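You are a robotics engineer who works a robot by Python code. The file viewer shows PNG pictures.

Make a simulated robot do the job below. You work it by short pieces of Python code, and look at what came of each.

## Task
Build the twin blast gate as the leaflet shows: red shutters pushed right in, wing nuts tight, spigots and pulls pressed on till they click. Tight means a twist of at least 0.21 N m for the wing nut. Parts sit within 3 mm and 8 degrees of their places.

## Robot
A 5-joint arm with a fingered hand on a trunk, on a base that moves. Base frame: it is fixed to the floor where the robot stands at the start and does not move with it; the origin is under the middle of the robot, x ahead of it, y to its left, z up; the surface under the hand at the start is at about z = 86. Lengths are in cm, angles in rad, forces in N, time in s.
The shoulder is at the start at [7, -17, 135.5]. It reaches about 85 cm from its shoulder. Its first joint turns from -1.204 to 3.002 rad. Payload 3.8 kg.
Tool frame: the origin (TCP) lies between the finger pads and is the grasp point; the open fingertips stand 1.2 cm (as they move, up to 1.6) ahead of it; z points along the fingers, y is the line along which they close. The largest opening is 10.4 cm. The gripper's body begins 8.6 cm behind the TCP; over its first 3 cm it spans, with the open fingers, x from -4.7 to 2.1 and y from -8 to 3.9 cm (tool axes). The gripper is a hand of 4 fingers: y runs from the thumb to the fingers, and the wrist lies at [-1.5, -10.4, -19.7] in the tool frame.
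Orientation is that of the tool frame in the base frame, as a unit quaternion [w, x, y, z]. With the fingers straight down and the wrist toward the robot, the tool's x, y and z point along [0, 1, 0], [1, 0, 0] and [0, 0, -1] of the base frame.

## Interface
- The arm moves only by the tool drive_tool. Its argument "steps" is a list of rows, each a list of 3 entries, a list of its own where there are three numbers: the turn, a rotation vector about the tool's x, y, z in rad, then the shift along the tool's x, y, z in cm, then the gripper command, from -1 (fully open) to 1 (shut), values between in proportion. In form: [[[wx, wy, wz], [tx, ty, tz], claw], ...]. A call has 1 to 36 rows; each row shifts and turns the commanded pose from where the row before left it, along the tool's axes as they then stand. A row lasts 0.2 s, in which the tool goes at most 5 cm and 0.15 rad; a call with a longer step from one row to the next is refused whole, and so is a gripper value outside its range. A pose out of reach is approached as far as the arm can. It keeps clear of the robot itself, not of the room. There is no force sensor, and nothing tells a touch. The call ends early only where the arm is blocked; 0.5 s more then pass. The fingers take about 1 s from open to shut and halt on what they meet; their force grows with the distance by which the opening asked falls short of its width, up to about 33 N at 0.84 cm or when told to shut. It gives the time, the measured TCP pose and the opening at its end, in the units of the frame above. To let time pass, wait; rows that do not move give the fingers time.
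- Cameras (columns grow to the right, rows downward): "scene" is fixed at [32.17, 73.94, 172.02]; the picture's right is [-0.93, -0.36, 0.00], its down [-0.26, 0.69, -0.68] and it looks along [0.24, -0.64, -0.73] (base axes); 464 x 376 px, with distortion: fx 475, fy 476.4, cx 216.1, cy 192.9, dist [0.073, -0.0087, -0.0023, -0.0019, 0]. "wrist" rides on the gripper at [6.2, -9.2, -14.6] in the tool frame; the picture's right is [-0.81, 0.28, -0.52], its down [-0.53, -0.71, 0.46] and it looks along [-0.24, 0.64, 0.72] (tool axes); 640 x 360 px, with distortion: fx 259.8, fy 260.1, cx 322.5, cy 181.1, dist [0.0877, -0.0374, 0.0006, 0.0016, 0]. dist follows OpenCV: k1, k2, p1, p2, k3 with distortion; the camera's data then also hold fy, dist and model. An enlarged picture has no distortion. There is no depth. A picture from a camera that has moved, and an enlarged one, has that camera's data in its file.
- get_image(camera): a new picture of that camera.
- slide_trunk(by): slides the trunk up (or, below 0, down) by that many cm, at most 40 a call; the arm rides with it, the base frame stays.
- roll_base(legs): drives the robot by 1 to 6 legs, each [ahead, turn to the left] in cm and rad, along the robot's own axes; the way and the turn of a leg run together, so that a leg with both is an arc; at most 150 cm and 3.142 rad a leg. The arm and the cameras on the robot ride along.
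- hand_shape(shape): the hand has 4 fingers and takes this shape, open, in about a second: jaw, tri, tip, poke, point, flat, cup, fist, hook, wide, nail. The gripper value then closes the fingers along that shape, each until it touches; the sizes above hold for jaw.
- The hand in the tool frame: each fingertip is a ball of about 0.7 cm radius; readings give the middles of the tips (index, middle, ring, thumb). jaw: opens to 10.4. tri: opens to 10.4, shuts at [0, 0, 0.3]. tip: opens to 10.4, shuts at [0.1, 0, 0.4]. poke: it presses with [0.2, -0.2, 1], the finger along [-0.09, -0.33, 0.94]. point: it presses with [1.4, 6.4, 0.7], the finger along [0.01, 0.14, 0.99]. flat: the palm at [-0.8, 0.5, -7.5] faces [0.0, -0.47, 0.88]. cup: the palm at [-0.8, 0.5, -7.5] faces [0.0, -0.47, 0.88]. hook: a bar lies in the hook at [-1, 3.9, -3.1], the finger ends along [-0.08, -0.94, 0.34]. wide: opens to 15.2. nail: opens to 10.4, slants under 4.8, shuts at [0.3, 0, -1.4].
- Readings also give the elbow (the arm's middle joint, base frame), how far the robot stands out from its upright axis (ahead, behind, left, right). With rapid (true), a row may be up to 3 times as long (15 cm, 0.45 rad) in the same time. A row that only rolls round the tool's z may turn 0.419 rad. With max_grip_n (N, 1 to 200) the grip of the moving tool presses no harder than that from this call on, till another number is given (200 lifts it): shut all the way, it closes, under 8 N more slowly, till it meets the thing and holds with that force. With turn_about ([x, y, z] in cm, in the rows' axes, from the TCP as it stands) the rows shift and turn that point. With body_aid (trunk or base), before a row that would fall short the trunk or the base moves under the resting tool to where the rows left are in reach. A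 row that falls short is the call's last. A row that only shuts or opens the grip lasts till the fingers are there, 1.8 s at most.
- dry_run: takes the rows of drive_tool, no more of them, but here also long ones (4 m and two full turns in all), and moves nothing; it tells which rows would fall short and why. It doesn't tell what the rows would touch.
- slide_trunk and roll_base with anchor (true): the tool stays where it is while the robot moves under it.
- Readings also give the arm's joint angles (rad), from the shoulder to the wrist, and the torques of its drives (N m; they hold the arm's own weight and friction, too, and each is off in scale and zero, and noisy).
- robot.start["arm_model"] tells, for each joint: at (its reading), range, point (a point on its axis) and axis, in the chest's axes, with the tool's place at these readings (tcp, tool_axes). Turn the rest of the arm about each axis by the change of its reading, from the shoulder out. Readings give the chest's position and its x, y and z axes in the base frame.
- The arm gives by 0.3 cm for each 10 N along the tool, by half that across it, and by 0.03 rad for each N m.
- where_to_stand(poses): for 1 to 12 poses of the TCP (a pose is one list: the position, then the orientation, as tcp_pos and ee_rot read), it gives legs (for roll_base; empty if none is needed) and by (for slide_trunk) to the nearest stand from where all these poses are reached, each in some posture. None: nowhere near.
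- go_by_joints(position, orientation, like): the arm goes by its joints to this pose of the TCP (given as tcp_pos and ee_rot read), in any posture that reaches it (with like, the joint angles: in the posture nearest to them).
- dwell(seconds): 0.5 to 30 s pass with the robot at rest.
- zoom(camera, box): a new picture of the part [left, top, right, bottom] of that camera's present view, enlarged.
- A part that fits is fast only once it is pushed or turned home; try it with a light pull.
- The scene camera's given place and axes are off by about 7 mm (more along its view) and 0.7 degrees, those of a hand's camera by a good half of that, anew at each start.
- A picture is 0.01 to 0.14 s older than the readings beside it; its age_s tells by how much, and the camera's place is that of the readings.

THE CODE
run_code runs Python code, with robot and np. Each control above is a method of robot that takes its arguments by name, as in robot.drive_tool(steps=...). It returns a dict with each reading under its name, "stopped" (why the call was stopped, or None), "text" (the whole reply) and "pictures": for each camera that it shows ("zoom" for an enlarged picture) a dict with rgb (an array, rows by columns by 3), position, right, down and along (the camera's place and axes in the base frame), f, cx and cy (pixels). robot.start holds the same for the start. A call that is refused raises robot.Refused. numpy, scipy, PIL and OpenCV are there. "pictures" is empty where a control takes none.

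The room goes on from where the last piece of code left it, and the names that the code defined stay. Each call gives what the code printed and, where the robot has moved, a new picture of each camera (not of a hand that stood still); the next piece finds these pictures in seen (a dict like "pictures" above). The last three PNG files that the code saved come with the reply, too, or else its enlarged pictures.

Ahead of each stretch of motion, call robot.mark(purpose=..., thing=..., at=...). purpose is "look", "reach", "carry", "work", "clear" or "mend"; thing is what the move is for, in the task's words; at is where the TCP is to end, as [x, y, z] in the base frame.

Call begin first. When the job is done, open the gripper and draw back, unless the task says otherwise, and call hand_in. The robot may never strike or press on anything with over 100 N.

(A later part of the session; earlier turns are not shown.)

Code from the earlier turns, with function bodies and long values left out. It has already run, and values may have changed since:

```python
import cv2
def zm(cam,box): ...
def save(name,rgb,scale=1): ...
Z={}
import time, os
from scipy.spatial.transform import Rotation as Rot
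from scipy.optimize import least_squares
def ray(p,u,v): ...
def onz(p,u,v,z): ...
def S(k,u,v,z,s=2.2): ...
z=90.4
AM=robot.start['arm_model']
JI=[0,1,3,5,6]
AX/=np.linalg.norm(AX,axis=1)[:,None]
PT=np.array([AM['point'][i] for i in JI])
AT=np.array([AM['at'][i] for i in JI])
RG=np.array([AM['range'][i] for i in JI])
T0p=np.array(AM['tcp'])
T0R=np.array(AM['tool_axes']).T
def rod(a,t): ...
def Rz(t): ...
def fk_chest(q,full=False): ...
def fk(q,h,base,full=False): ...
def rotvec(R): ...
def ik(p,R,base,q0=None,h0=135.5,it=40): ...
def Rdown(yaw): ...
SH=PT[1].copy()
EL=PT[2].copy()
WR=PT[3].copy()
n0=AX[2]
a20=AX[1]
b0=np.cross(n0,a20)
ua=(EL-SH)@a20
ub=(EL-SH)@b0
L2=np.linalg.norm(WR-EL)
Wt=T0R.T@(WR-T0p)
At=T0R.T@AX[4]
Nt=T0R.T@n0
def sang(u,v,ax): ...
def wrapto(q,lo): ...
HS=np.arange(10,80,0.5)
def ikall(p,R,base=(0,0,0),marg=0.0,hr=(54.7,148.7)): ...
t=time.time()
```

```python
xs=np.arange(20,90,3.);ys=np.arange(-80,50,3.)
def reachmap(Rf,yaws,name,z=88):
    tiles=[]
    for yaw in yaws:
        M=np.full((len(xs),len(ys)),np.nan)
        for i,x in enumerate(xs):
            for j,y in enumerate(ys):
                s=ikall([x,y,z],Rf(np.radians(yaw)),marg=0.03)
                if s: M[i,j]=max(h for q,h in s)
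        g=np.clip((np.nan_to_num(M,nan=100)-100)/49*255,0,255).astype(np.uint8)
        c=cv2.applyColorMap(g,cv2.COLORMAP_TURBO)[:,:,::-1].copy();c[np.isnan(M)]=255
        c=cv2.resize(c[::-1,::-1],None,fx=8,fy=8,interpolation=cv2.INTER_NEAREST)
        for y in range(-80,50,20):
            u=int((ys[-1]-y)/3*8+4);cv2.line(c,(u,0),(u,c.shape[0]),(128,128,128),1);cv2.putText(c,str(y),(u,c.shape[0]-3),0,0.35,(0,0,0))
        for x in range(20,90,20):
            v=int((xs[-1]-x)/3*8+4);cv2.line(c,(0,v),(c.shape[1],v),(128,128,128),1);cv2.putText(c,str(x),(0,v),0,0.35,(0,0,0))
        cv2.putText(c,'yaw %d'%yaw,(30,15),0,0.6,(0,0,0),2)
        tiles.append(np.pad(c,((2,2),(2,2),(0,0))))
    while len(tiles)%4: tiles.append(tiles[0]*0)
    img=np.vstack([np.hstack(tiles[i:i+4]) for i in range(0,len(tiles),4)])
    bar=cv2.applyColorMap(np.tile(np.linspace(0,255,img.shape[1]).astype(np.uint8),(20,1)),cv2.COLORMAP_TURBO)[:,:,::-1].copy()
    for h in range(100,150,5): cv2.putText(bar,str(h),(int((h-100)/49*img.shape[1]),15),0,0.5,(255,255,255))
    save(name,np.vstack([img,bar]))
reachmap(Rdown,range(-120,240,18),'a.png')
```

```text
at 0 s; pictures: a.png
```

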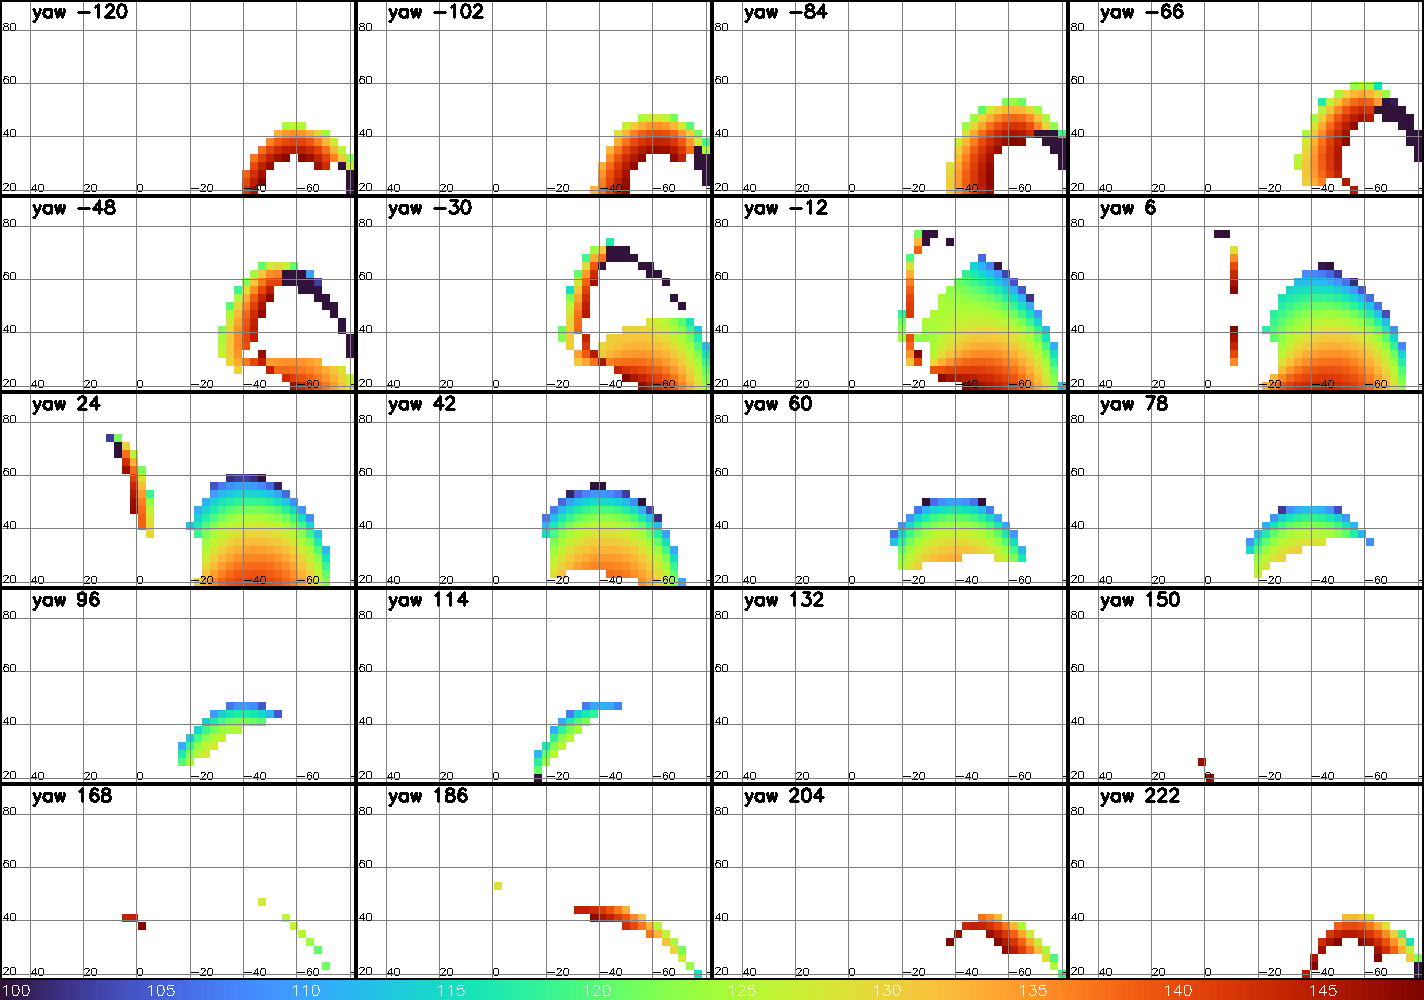

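```python
def dr(steps,**k):
    try:
        r=robot.dry_run(steps=steps,**k); print(r['text']); return r
    except robot.Refused as e: print('REF',e)
r=dr([[[0,0,0],[0,0,1.0],-1]]*16); print(r.keys())
dr([[[0,0,0],[0,0,-1.0],-1]]*16)
dr([[[0,0,0],[0,-1.0,0],-1]]*25)
dr([[[0,0,-0.1],[0,0,0],-1]]*15)
print(robot.where_to_stand(poses=[[50,-6,92,0,0.707,0.707,0]])['text'])
print([m for m in dir(robot) if not m.startswith('_')])
```

```text
would fall short: row 1, 2, 3, 4, 5, 6, 7, 8, 9, 10, 11, 12, 14, 16 (row 1: the arm can't take that pose from this posture; short by 0.7 cm and 0.0 rad; no clear posture reaches the last pose from here; with body_aid the robot looks for a place from which the rows are in reach)
fingertips at the last pose, as now bent (base frame): [[55.8, -31.7, 86.5], [55.9, -33.4, 86.4], [55.9, -35.1, 86.8], [44.1, -32.3, 86.6]]
dict_keys(['stopped', 'text', 'would fall short', 'fingertips at the last pose, as now bent (base frame)', 'pictures'])
would fall short: row 1, 2, 3, 4, 5, 6, 7, 8, 9, 10, 11, 12, 13, 14, 15, 16 (row 1: the arm can't take that pose from this posture; short by 0.8 cm and 0.0 rad; no clear posture reaches the last pose from here; with body_aid the robot looks for a place from which the rows are in reach)
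fingertips at the last pose, as now bent (base frame): [[55.8, -31.7, 118.5], [55.9, -33.4, 118.4], [55.9, -35.1, 118.8], [44.1, -32.3, 118.6]]
would fall short: row 2, 4, 6, 8, 10, 12, 13, 14, 16, 18, 19, 20, 21, 22, 23, 24, 25 (row 2: the arm can't take that pose from this posture; short by 1.1 cm and 0.0 rad; no clear posture reaches the last pose from here; with body_aid the robot looks for a place from which the rows are in reach)
fingertips at the last pose, as now bent (base frame): [[30.8, -31.7, 102.5], [30.9, -33.4, 102.4], [30.9, -35.1, 102.8], [19.1, -32.3, 102.6]]
would fall short: row 1, 2, 3, 4, 5, 6, 7, 8, 9, 10, 11, 12, 13, 14, 15 (row 1: the arm can't take that pose from this posture; short by 0.1 cm and 0.07 rad; no clear posture reaches the last pose from here; with body_aid the robot looks for a place from which the rows are in reach)
fingertips at the last pose, as now bent (base frame): [[49.9, -26.5, 102.5], [51.6, -26.5, 102.4], [53.3, -26.6, 102.8], [49.6, -38.2, 102.6]]
legs: [[0.0, 1.25], [23.72, 0.0], [0.0, -1.25]]
by: -10.0
['Refused', 'start']
at 0 s; pictures: scene, wrist
```

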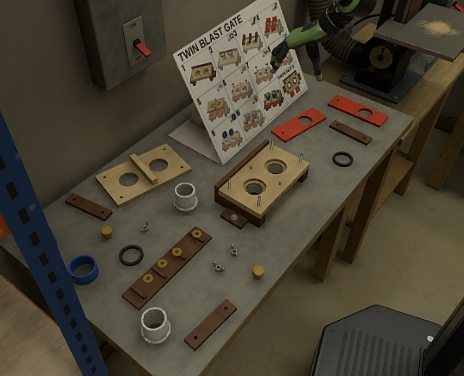

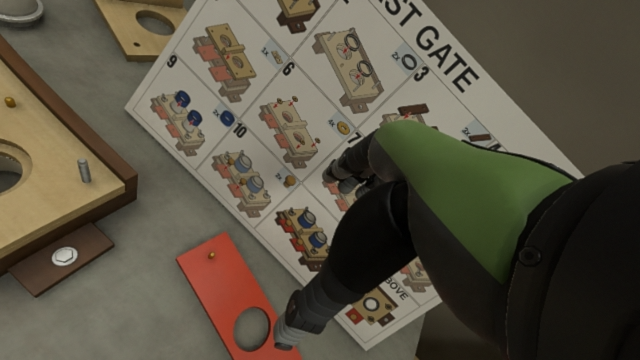

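```python
boxes={'rb':[270,215,464,376],'legs':[270,110,464,300],'rack':[0,180,190,376]}
def br(rgb,g=0.6): return (255*(rgb/255.)**g).astype(np.uint8)
for k,b in boxes.items():
    Z[k]=zm('scene',b)
save('a.png',br(Z['rb']['rgb']),2.2);save('b.png',br(Z['legs']['rgb']),2.2);save('c.png',br(Z['rack']['rgb']),2.2)
```

```text
at 0 s; pictures: a.png, b.png, c.png
```

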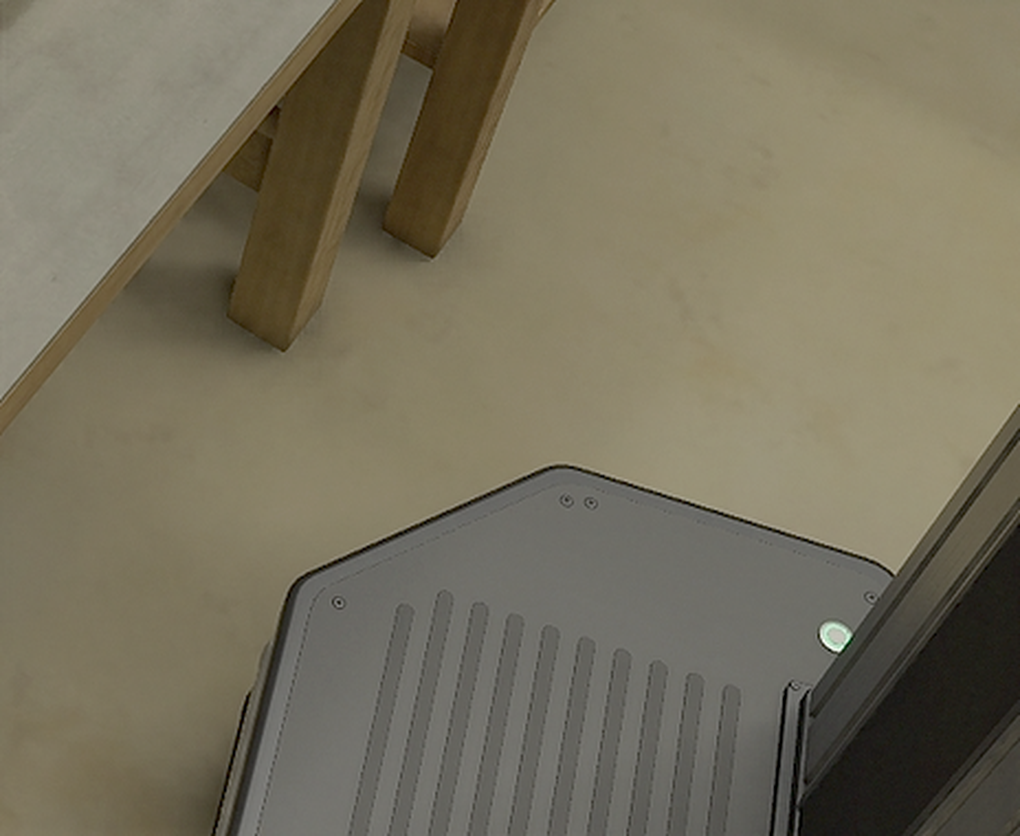

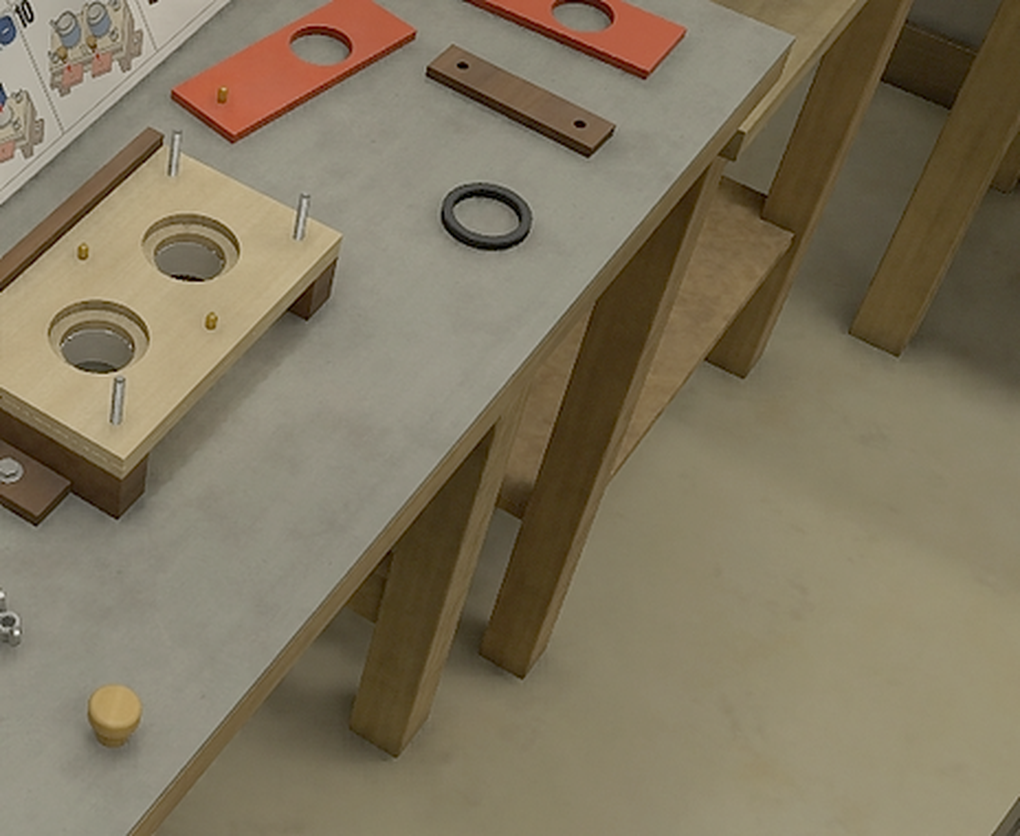

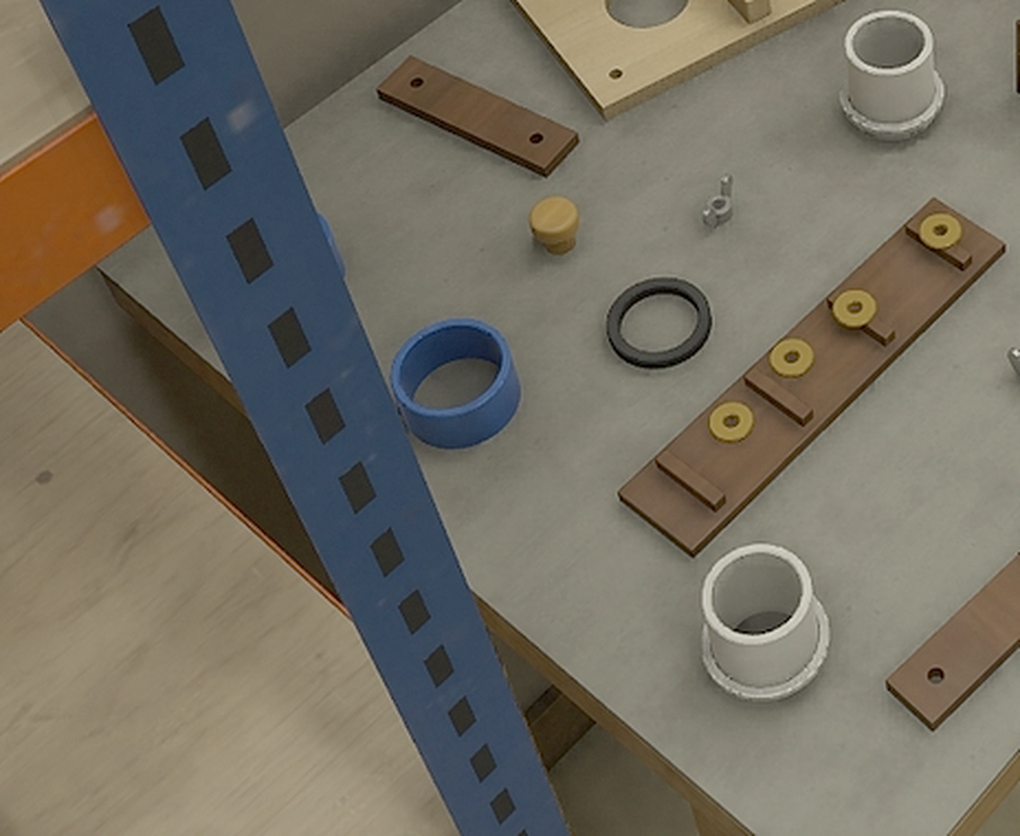

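```python
print('leg R',[S('rb',*p,0) for p in [(228,317),(284,351),(321,305)]])
print('leg2',[S('rb',*p,0) for p in [(384,229),(432,258),(462,220)]])
for z in (15,20,25,30):
    print(z,'base top',[S('rb',*p,z)[:2] for p in [(293,585),(560,464),(890,570),(230,835),(790,685),(775,835)]])
print('table left edge',[S('rack',*p,86) for p in [(96,266),(240,397),(478,592),(755,835)]])
for z in (86,100,120,140):
    print(z,'upright',[S('rack',*p,z)[:2] for p in [(232,0),(566,835),(45,0),(460,835)]])
for z in (40,60,70,80,90):
    print(z,'shelf edge',[S('rack',*p,z)[:2] for p in [(22,320),(345,610)]])
for z in (100,120,130,140,150):
    print(z,'upper beam',[S('rack',*p,z)[:2] for p in [(0,178),(93,115)]])
print('column',[ [S('rb',*p,z)[:2] for p in [(1019,405),(810,690)]] for z in (25,40,60,80)])
print('leaflet bottom',S('e',303,803,86),S('d',960,520,86))
print('stand back',S('left1',718,38,86))
```

```text
leg R [array([ 34.247, -45.   ,   0.   ]), array([ 29.321, -43.453,   0.   ]), array([ 27.446, -48.823,   0.   ])]
leg2 [array([ 24.077, -58.106,   0.   ]), array([ 19.827, -56.629,  -0.   ]), array([ 18.159, -61.338,   0.   ])]
15 base top [array([ 25.014, -15.128]), array([  9.37 , -30.995]), array([-12.892, -30.781]), array([25.095,  3.269]), array([ -7.217, -19.764]), array([-7.191, -9.05 ])]
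20 base top [array([ 25.242, -12.292]), array([ 10.096, -27.654]), array([-11.457, -27.446]), array([25.321,  5.52 ]), array([ -5.962, -16.78 ]), array([-5.937, -6.407])]
25 base top [array([25.47 , -9.456]), array([ 10.822, -24.313]), array([-10.023, -24.111]), array([25.546,  7.77 ]), array([ -4.708, -13.797]), array([-4.684, -3.765])]
30 base top [array([25.697, -6.62 ]), array([ 11.548, -20.971]), array([ -8.588, -20.777]), array([25.771, 10.02 ]), array([ -3.454, -10.813]), array([-3.431, -1.122])]
table left edge [array([100.628,  30.697,  86.   ]), array([88.74 , 34.824, 86.   ]), array([72.127, 39.848, 86.   ]), array([55.235, 45.486, 86.   ])]
86 upright [array([105.705,  11.802]), array([62.71 , 48.339]), array([115.969,  15.718]), array([66.902, 49.938])]
100 upright [array([93.737, 21.915]), array([57.739, 52.505]), array([102.33 ,  25.194]), array([61.249, 53.845])]
120 upright [array([76.64 , 36.362]), array([50.639, 58.458]), array([82.847, 38.731]), array([53.174, 59.425])]
140 upright [array([59.543, 50.81 ]), array([43.538, 64.41 ]), array([63.363, 52.268]), array([45.099, 65.006])]
40 shelf edge [array([139.262,  13.997]), array([101.495,  26.155])]
60 shelf edge [array([123.038,  23.078]), array([90.993, 33.394])]
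70 shelf edge [array([114.927,  27.618]), array([85.742, 37.014])]
80 shelf edge [array([106.815,  32.159]), array([80.491, 40.633])]
90 shelf edge [array([98.703, 36.699]), array([75.24 , 44.253])]
100 upper beam [array([96.77 , 35.185]), array([95.276, 30.545])]
120 upper beam [array([78.83 , 45.947]), array([77.751, 42.596])]
130 upper beam [array([69.861, 51.328]), array([68.989, 48.621])]
140 upper beam [array([60.891, 56.709]), array([60.227, 54.647])]
150 upper beam [array([51.921, 62.091]), array([51.464, 60.672])]
column [[array([-17.402, -39.854]), array([ -5.892, -13.9  ])], [array([-12.344, -28.244]), array([-2.008, -4.938])], [array([ -5.6  , -12.764]), array([3.169, 7.011])], [array([1.143, 2.716]), array([ 8.347, 18.961])]]
leaflet bottom [ 62.412 -10.229  86.   ] [ 49.789 -51.058  86.   ]
stand back [ 80.796 -16.     86.   ]
at 0 s; pictures: none, as the robot has not moved
```

```python
boxes={'w':[130,225,207,288],'w2':[195,235,272,298],'sp':[135,178,212,241]}
for k,b in boxes.items():
    Z[k]=zm('scene',b)
save('a.png',br(Z['w']['rgb']),2.4);save('b.png',br(Z['w2']['rgb']),2.4);save('c.png',br(Z['sp']['rgb']),2.4)
```

```text
at 0 s; pictures: a.png, b.png, c.png
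```

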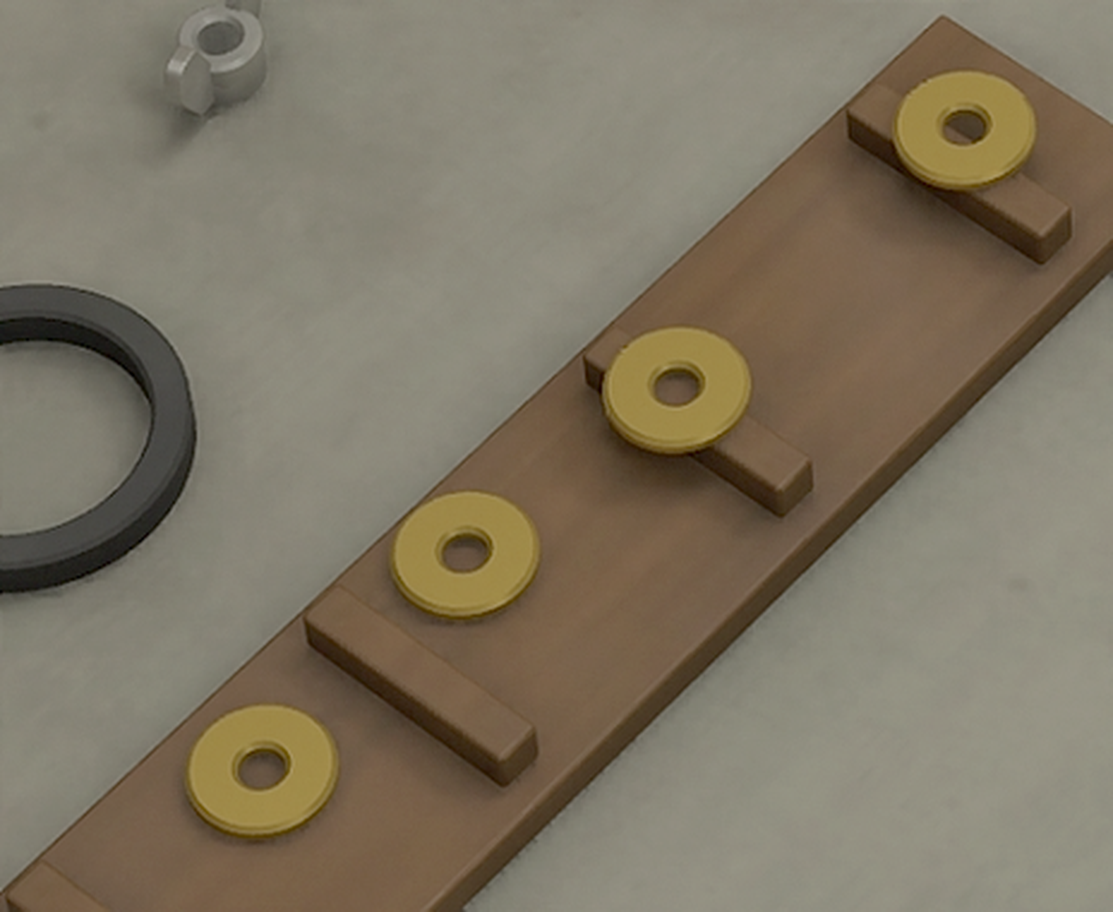

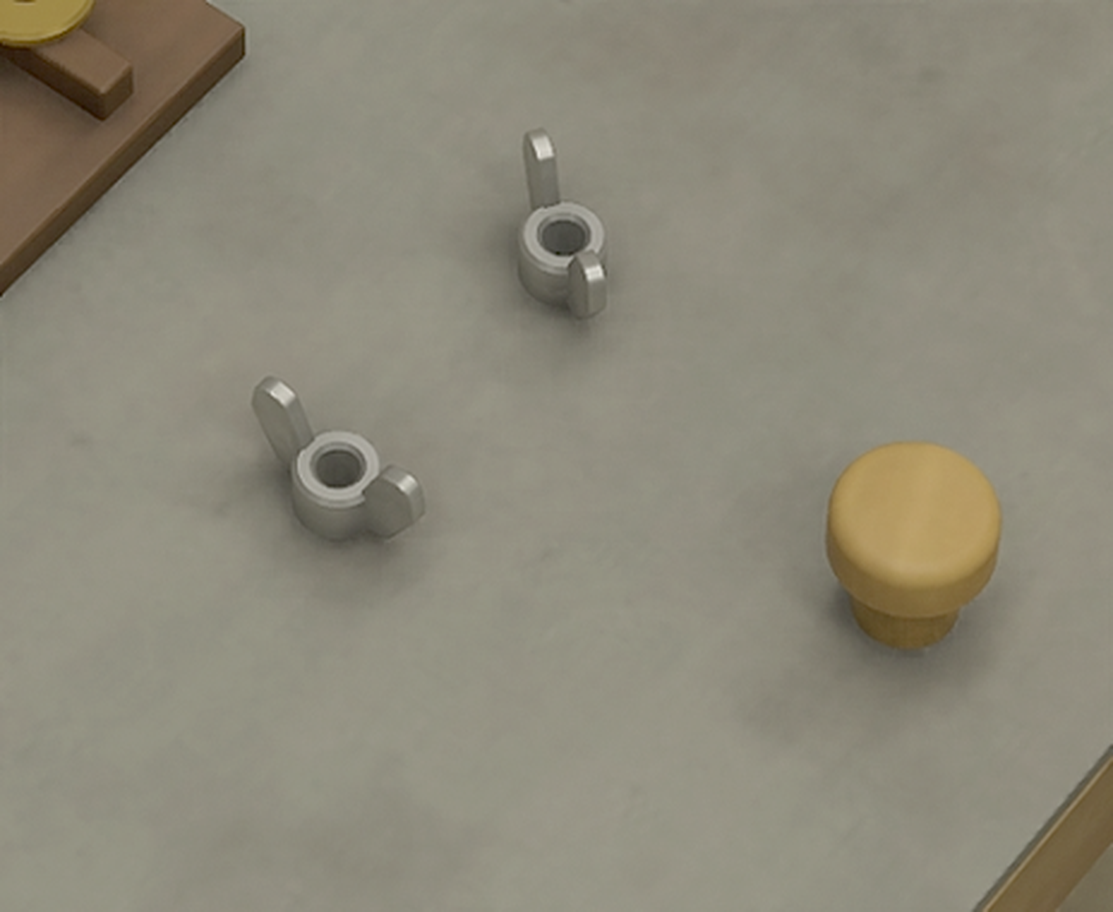

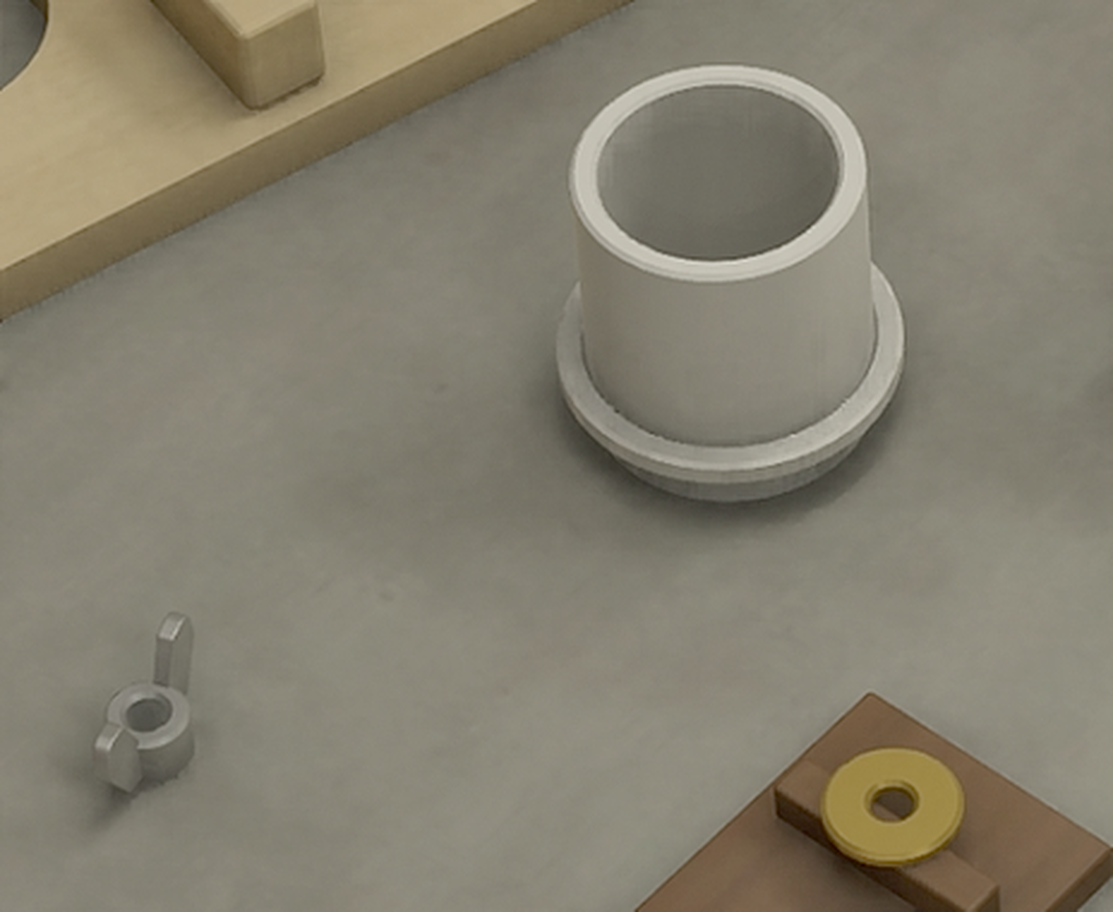

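```python
lib=r'''
from scipy.ndimage import map_coordinates,gaussian_filter
CAL={'scene':np.zeros(6),'wrist':np.zeros(6)}
def campose(p,cal=None):
    c=CAL[p['cam']] if cal is None else cal
    R=np.c_[p['right'],p['down'],p['along']];U,_,Vt=np.linalg.svd(R);R=U@Vt
    o=np.array(p['position'],float)+R@c[3:6]; R=R@Rot.from_rotvec(c[:3]).as_matrix()
    if 'adj' in p:
        o=o+p['adj'][3:];R=Rot.from_rotvec(p['adj'][:3]).as_matrix()@R
    return o,R
def proj(p,X,cal=None,pose=None):
    o,R=campose(p,cal) if pose is None else pose
    Y=(np.atleast_2d(X)-o)@R;x=Y[:,0]/Y[:,2];y=Y[:,1]/Y[:,2]
    if p.get('dist') is not None:
        k1,k2,p1,p2,k3=p['dist'];r2=x*x+y*y;g=1+k1*r2+k2*r2*r2
        x,y=x*g+2*p1*x*y+p2*(r2+2*x*x),y*g+p1*(r2+2*y*y)+2*p2*x*y
    return np.c_[p['f']*x+p['cx'],p.get('fy',p['f'])*y+p['cy']]
def ray(p,u,v):
    if p.get('dist') is not None:
        K=np.array([[p['f'],0,p['cx']],[0,p['fy'],p['cy']],[0,0,1]])
        x,y=cv2.undistortPoints(np.array([[[u,v]]],float),K,np.array(p['dist']))[0,0]
    else:
        x=(u-p['cx'])/p['f']; y=(v-p['cy'])/p['f']
    o,R=campose(p);d=R@[x,y,1];return o,d/np.linalg.norm(d)
def zm(cam,box):
    p=dict(robot.zoom(camera=cam,box=[float(round(b,1)) for b in box])['pictures']['zoom']);p['cam']=cam;return p
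def pic(cam):
    p=dict(robot.get_image(camera=cam)['pictures'][cam]);p['cam']=cam;return p
def zat(cam,X,k=6,ref=None):
    ref=ref or pic(cam)
    H,W=ref['rgb'].shape[:2];u,v=proj(ref,X)[0];w,h=W/k/2,H/k/2
    u=np.clip(u,w,W-w);v=np.clip(v,h,H-h)
    return zm(cam,[u-w,v-h,u+w,v+h])
def circ(c,r,n=48,a0=0,a1=2*np.pi,Rm=None):
    t=np.linspace(a0,a1,n,endpoint=False)+(a1-a0)/n/2
    P=np.c_[r*np.cos(t),r*np.sin(t),0*t];T=np.c_[-np.sin(t),np.cos(t),0*t]
    if Rm is not None: P=P@Rm.T;T=T@Rm.T
    return P+c,T
def seg(a,b,n=20,m=0.06):
    a=np.array(a,float);b=np.array(b,float);t=np.linspace(m,1-m,n)[:,None]
    return a+t*(b-a),np.tile((b-a)/np.linalg.norm(b-a),(n,1))
def sil(c,r,z0,z1,o,n=10,Rm=None):
    Rm=np.eye(3) if Rm is None else Rm
    c=np.array(c,float);d=Rm.T@(o-c);D=np.hypot(d[0],d[1]);a=np.arctan2(d[1],d[0]);b=np.arccos(r/D);out=[]
    for s in(1,-1):
        e=np.array([r*np.cos(a+s*b),r*np.sin(a+s*b),0])
        out.append(seg(c+Rm@(e+[0,0,z0]),c+Rm@(e+[0,0,z1]),n))
    return cat(out)
def arc(c,r,o,side,n=24,half=80,Rm=None):
    d=(np.eye(3) if Rm is None else Rm).T@(o-np.array(c));a=np.arctan2(d[1],d[0])+(0 if side=='near' else np.pi)
    return circ(np.array(c,float),r,n,a-np.radians(half),a+np.radians(half),Rm)
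def cat(L): return np.vstack([l[0] for l in L]),np.vstack([l[1] for l in L])
def edges(p,P,T,w,thr=2.0):
    if 'g' not in p: p['g']=gaussian_filter(255*(p['rgb']/255.)**0.7,(0.8,0.8,0))
    uv=proj(p,P);t=proj(p,P+0.01*T)-uv;t/=np.linalg.norm(t,axis=1)[:,None]+1e-12;nn=np.c_[-t[:,1],t[:,0]]
    s=np.arange(-w-1,w+1.01,0.25);prof=0
    for k in(-1.5,0,1.5):
        Q=uv[:,None]+s[None,:,None]*nn[:,None]+k*t[:,None]
        prof=prof+np.stack([map_coordinates(p['g'][:,:,c],[Q[...,1],Q[...,0]],order=1,mode='nearest') for c in range(3)],-1)/3
    G=np.linalg.norm(prof[:,4:]-prof[:,:-4],axis=2)/1.73;sc=s[2:-2]
    pk=np.zeros_like(G,bool);pk[:,1:-1]=(G[:,1:-1]>=G[:,:-2])&(G[:,1:-1]>G[:,2:])
    sco=np.where(pk,np.sqrt(G)*np.exp(-0.5*(sc/(0.8*w))**2)[None],0);i=np.clip(sco.argmax(1),1,len(sc)-2);ar=np.arange(len(i))
    g0,gm,gp=G[ar,i],G[ar,i-1],G[ar,i+1];off=sc[i]+0.25*np.clip(0.5*(gm-gp)/(gm-2*g0+gp-1e-9),-1,1)
    H,W=p['rgb'].shape[:2]
    ok=(sco.max(1)>0)&(g0>thr)&(uv[:,0]>2)&(uv[:,0]<W-3)&(uv[:,1]>2)&(uv[:,1]<H-3)
    E=uv+off[:,None]*nn
    if 'mask' in p: ok&=p['mask'][np.clip(uv[:,1].astype(int),0,H-1),np.clip(uv[:,0].astype(int),0,W-1)]
    return E,nn,ok
def fit(model,th,pics,ws=(8,5,3,2),prior=None,show=None,thr=2.0,verbose=True):
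    """model(th,o,k)->P,T ; prior: sigmas about the initial th"""
    th=np.array(th,float);th0=th.copy();poses=[campose(p) for p in pics]
    for w in ws:
        obs=[edges(p,*model(th,po[0],k),w,thr) for k,(p,po) in enumerate(zip(pics,poses))]
        def res(t):
            r=[np.sum((proj(p,model(t,po[0],k)[0],pose=po)-E)*nn,1)[ok] for k,(p,po,(E,nn,ok)) in enumerate(zip(pics,poses,obs))]
            return np.concatenate(r)
        sig=max(0.5,w/4)
        def rr(t):
            r=res(t)/sig;r=np.sign(r)*np.sqrt(np.log1p(r*r))
            return r if prior is None else np.r_[r,(t-th0)/np.array(prior)]
        s=least_squares(rr,th,x_scale=0.05,max_nfev=25);th=s.x
    r=res(th)
    if verbose: print('fit',th,'n',len(r),'med',round(float(np.median(np.abs(r))),2),'inl',round(float(np.mean(np.abs(r)<1)),2))
    if show: overlay(show,pics,[model(th,po[0],k)[0] for k,po in enumerate(poses)])
    fit.obs=obs;fit.J=s.jac
    return th
def overlay(name,pics,Ps=None,s=None,g=0.7,cols=2):
    ims=[]
    for k,p in enumerate(pics):
        H,W=p['rgb'].shape[:2];sc=s or ((1200 if len(pics)==1 else 800)/W)
        im=cv2.resize(br(p['rgb'],g),None,fx=sc,fy=sc,interpolation=cv2.INTER_CUBIC)
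        if Ps is not None and Ps[k] is not None:
            for u,v in proj(p,Ps[k]):
                if abs(u)<5000 and abs(v)<5000: cv2.circle(im,(int(((u+.5)*sc-.5)*16),int(((v+.5)*sc-.5)*16)),20,(0,255,0),-1,cv2.LINE_AA,4)
        ims.append(im)
    cols=min(cols,len(ims));Wm=max(i.shape[1] for i in ims);rows=[]
    for a in range(0,len(ims),cols):
        grp=ims[a:a+cols];Hm=max(i.shape[0] for i in grp)
        row=np.hstack([np.pad(i,((0,Hm-i.shape[0]),(0,Wm-i.shape[1]),(0,0))) for i in grp])
        rows.append(np.pad(row,((0,0),(0,cols*Wm-row.shape[1]),(0,0))))
    save(name,np.vstack(rows))
'''
open('lib.py','w').write(lib);exec(lib)
for p in Z.values(): p['cam']='scene'
SC=pic('scene');print(robot.start['ee_rot'],robot.start['joint angles'],robot.start['tcp_pos'])
# assembly frame: a = along +v (back), b = along +u (left)
def AF(th): return np.array(th[:3]),Rz(th[3])
def basemodel(th,o,k):
    c,R=AF(th);sa,sb,hb,rr,pl,pw,rs,hs,ri,dz=th[4:14];W=lambda a,b,z=0:c+R@[a,b,z]
    L=[]
    for s in(1,-1):
        L.append(circ(W(0,s*hb),rr,48))
        L.append(arc(W(0,s*hb,-dz),ri,o,'far',20,70))
        L.append(arc(W(0,s*hb,-dz),rr,o,'far',20,60))
        for t in(1,-1):
            L.append(sil(W(t*sa,s*sb),rs,0.3,hs-0.3,o,10))
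            L.append(arc(W(t*sa,s*sb),rs,o,'near',4,40))
            L.append(arc(W(t*sa,s*sb,hs),rs*0.75,o,'far',4,40))
        L.append(sil(W(s*sa,0),th[14],0.1,0.6,o,4));L.append(arc(W(s*sa,0),th[14],o,'near',4,40))
        L.append(seg(W(-pw,s*pl),W(pw,s*pl)))
    L.append(seg(W(-pw,-pl),W(-pw,pl),30))
    return cat(L)
PB=[zat('scene',[52.5,1,90.4],6,SC),zat('scene',[47.5,-13,91],6,SC)]
th=[50,-6.17,90.4,np.radians(-18),4.26,8.79,4.39,2.75,10.7,6.1,0.3,3.4,2.0,0.7,0.3]
pr=[1,1,0.001,1]+[1]*11
thB=fit(basemodel,th,PB,ws=(8,6,4,3,2),prior=pr,show='a.png')
```

```text
[-0.001, 0.707, 0.707, 0.0] [-0.925, 2.396, 0.0, 2.002, 0.0, -0.431, 2.396] [49.96, -32.36, 102.93]
fit [50.013 -6.187 90.4   -0.314  4.248  8.823  4.406  2.729 10.635  6.072  0.298  2.987  2.005  0.801  0.296] n 518 med 0.12 inl 0.97
at 0 s; pictures: a.png
```

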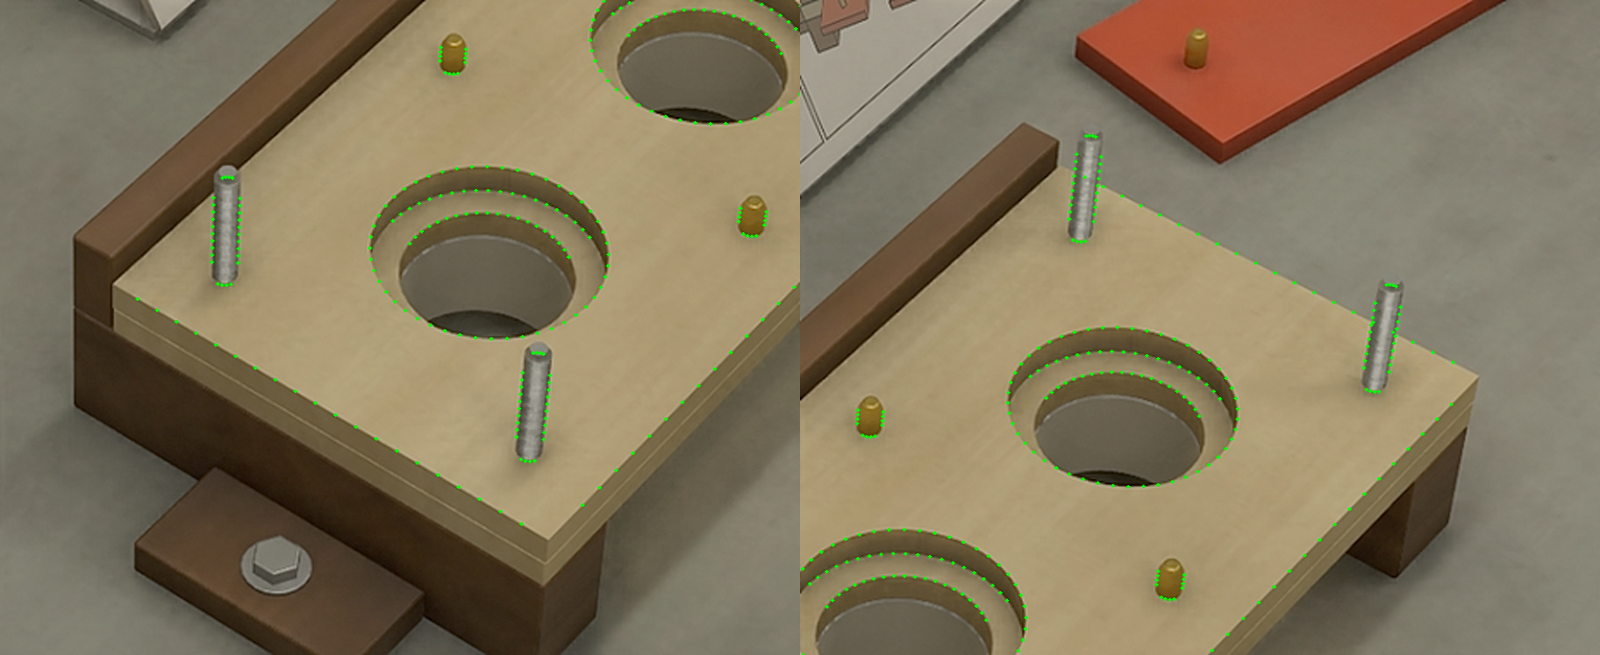

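```python
def ringmodel(th,o,k):
    x,y,z0,ro,ri,t=th;top=np.array([x,y,z0+t]);bot=np.array([x,y,z0]);b=0.05
    return cat([arc(top-[0,0,b],ro,o,'far',30,85),arc(bot+[0,0,b],ro,o,'near',30,75),arc(top-[0,0,b],ri,o,'near',30,80),arc(bot+[0,0,b],ri,o,'far',30,65)])
PR=[zat('scene',[33.8,-23.4,86.3],6,SC)];PL=[zat('scene',[71.2,23.6,86.3],6,SC)]
thR=fit(ringmodel,[33.84,-23.4,86,2.65,2.0,0.7],PR,prior=[1,1,.001,1,1,1],show='a.png')
thL=fit(ringmodel,[71.24,23.6,86,2.65,2.0,0.7],PL,prior=[1,1,.001,1,1,1])
def boxedges(c,R,hl,hw,t,o,n=16):
    # c = top centre; silhouette edges plus top edges
    W=lambda a,b,z=0:c+R@[a,b,z];L=[];ol=R.T@(o-c)
    for s in(1,-1):
        L.append(seg(W(-hl,s*hw),W(hl,s*hw),n*2));L.append(seg(W(s*hl,-hw),W(s*hl,hw),n//2,0.12))
        a=[W(-hl,s*hw,-t),W(hl,s*hw,-t)];b=[W(s*hl,-hw,-t),W(s*hl,hw,-t)]
        if s*ol[1]>hw: L.append(seg(*a,n*2))
        else: L.append(seg(W(-hl,s*hw),W(hl,s*hw),n*2,0.07))
        if s*ol[0]>hl: L.append(seg(*b,n//2,0.12))
        else: L.append(seg(W(s*hl,-hw),W(s*hl,hw),n//2,0.14))
    return L
def stripmodel(th,o,k):
    x,y,z0,a,hl,hw,t,sa,rh=th;c=np.array([x,y,z0+t]);R=Rz(a)
    return cat(boxedges(c,R,hl,hw,t,o)+[circ(c+R@[s*sa,0,0],rh,16) for s in(1,-1)])
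ST={}
for nm,(x,y,a) in dict(R=(33.92,-35.0,-21),F=(49.05,32.48,67.5),L=(87.38,14.6,-8.3)).items():
    P=[zat('scene',[x,y,86.3],6,SC)]
    ST[nm]=fit(stripmodel,[x,y,86,np.radians(a),5.95,1.5,0.7,4.25,0.35],P,prior=[1,1,.001,1,1,1,1,1,1],show='b.png' if nm=='F' else None)
def shutmodel(th,o,k):
    x,y,z0,a,hl,hw,t,ha,rh,pa=th;c=np.array([x,y,z0+t]);R=Rz(a)
    pc=c+R@[pa,0,0]
    return cat(boxedges(c,R,hl,hw,t,o)+[circ(c+R@[ha,0,0],rh,40),sil(pc,0.3,0.1,0.7,o,4),arc(pc,0.3,o,'near',4,40)])
SHT={}
for nm,(x,y,a) in dict(A=(47.92,-33.3,-120.3),B=(33.7,-45.3,162)).items():
    P=[zat('scene',[x,y,86.3],6,SC)]
    SHT[nm]=fit(shutmodel,[x,y,86,np.radians(a),8.3,2.8,0.65,2.3,2.0,-6.5],P,ws=(10,8,5,3,2),prior=[1,1,.001,1,1,1,1,1,1,1],show='c.png' if nm=='A' else None)
```

```text
fit [ 33.791 -23.378  86.      2.627   2.005   0.724] n 120 med 0.09 inl 1.0
fit [71.213 23.619 86.     2.628  2.005  0.723] n 120 med 0.07 inl 1.0
fit [ 33.873 -34.698  86.     -0.368   5.916   1.47    0.856   4.223   0.359] n 192 med 0.05 inl 1.0
fit [49.006 32.597 86.     1.177  5.905  1.469  0.862  4.214  0.376] n 192 med 0.08 inl 1.0
fit [87.219 14.787 86.    -0.143  5.916  1.466  0.853  4.219  0.365] n 192 med 0.07 inl 1.0
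fit [ 47.897 -33.235  86.     -2.104   8.285   2.811   0.743   2.269   2.018  -6.58 ] n 212 med 0.05 inl 1.0
fit [ 33.689 -45.247  86.      2.827   8.276   2.809   0.762   2.268   2.015  -6.584] n 212 med 0.06 inl 1.0
at 0 s; pictures: a.png, b.png, c.png
```

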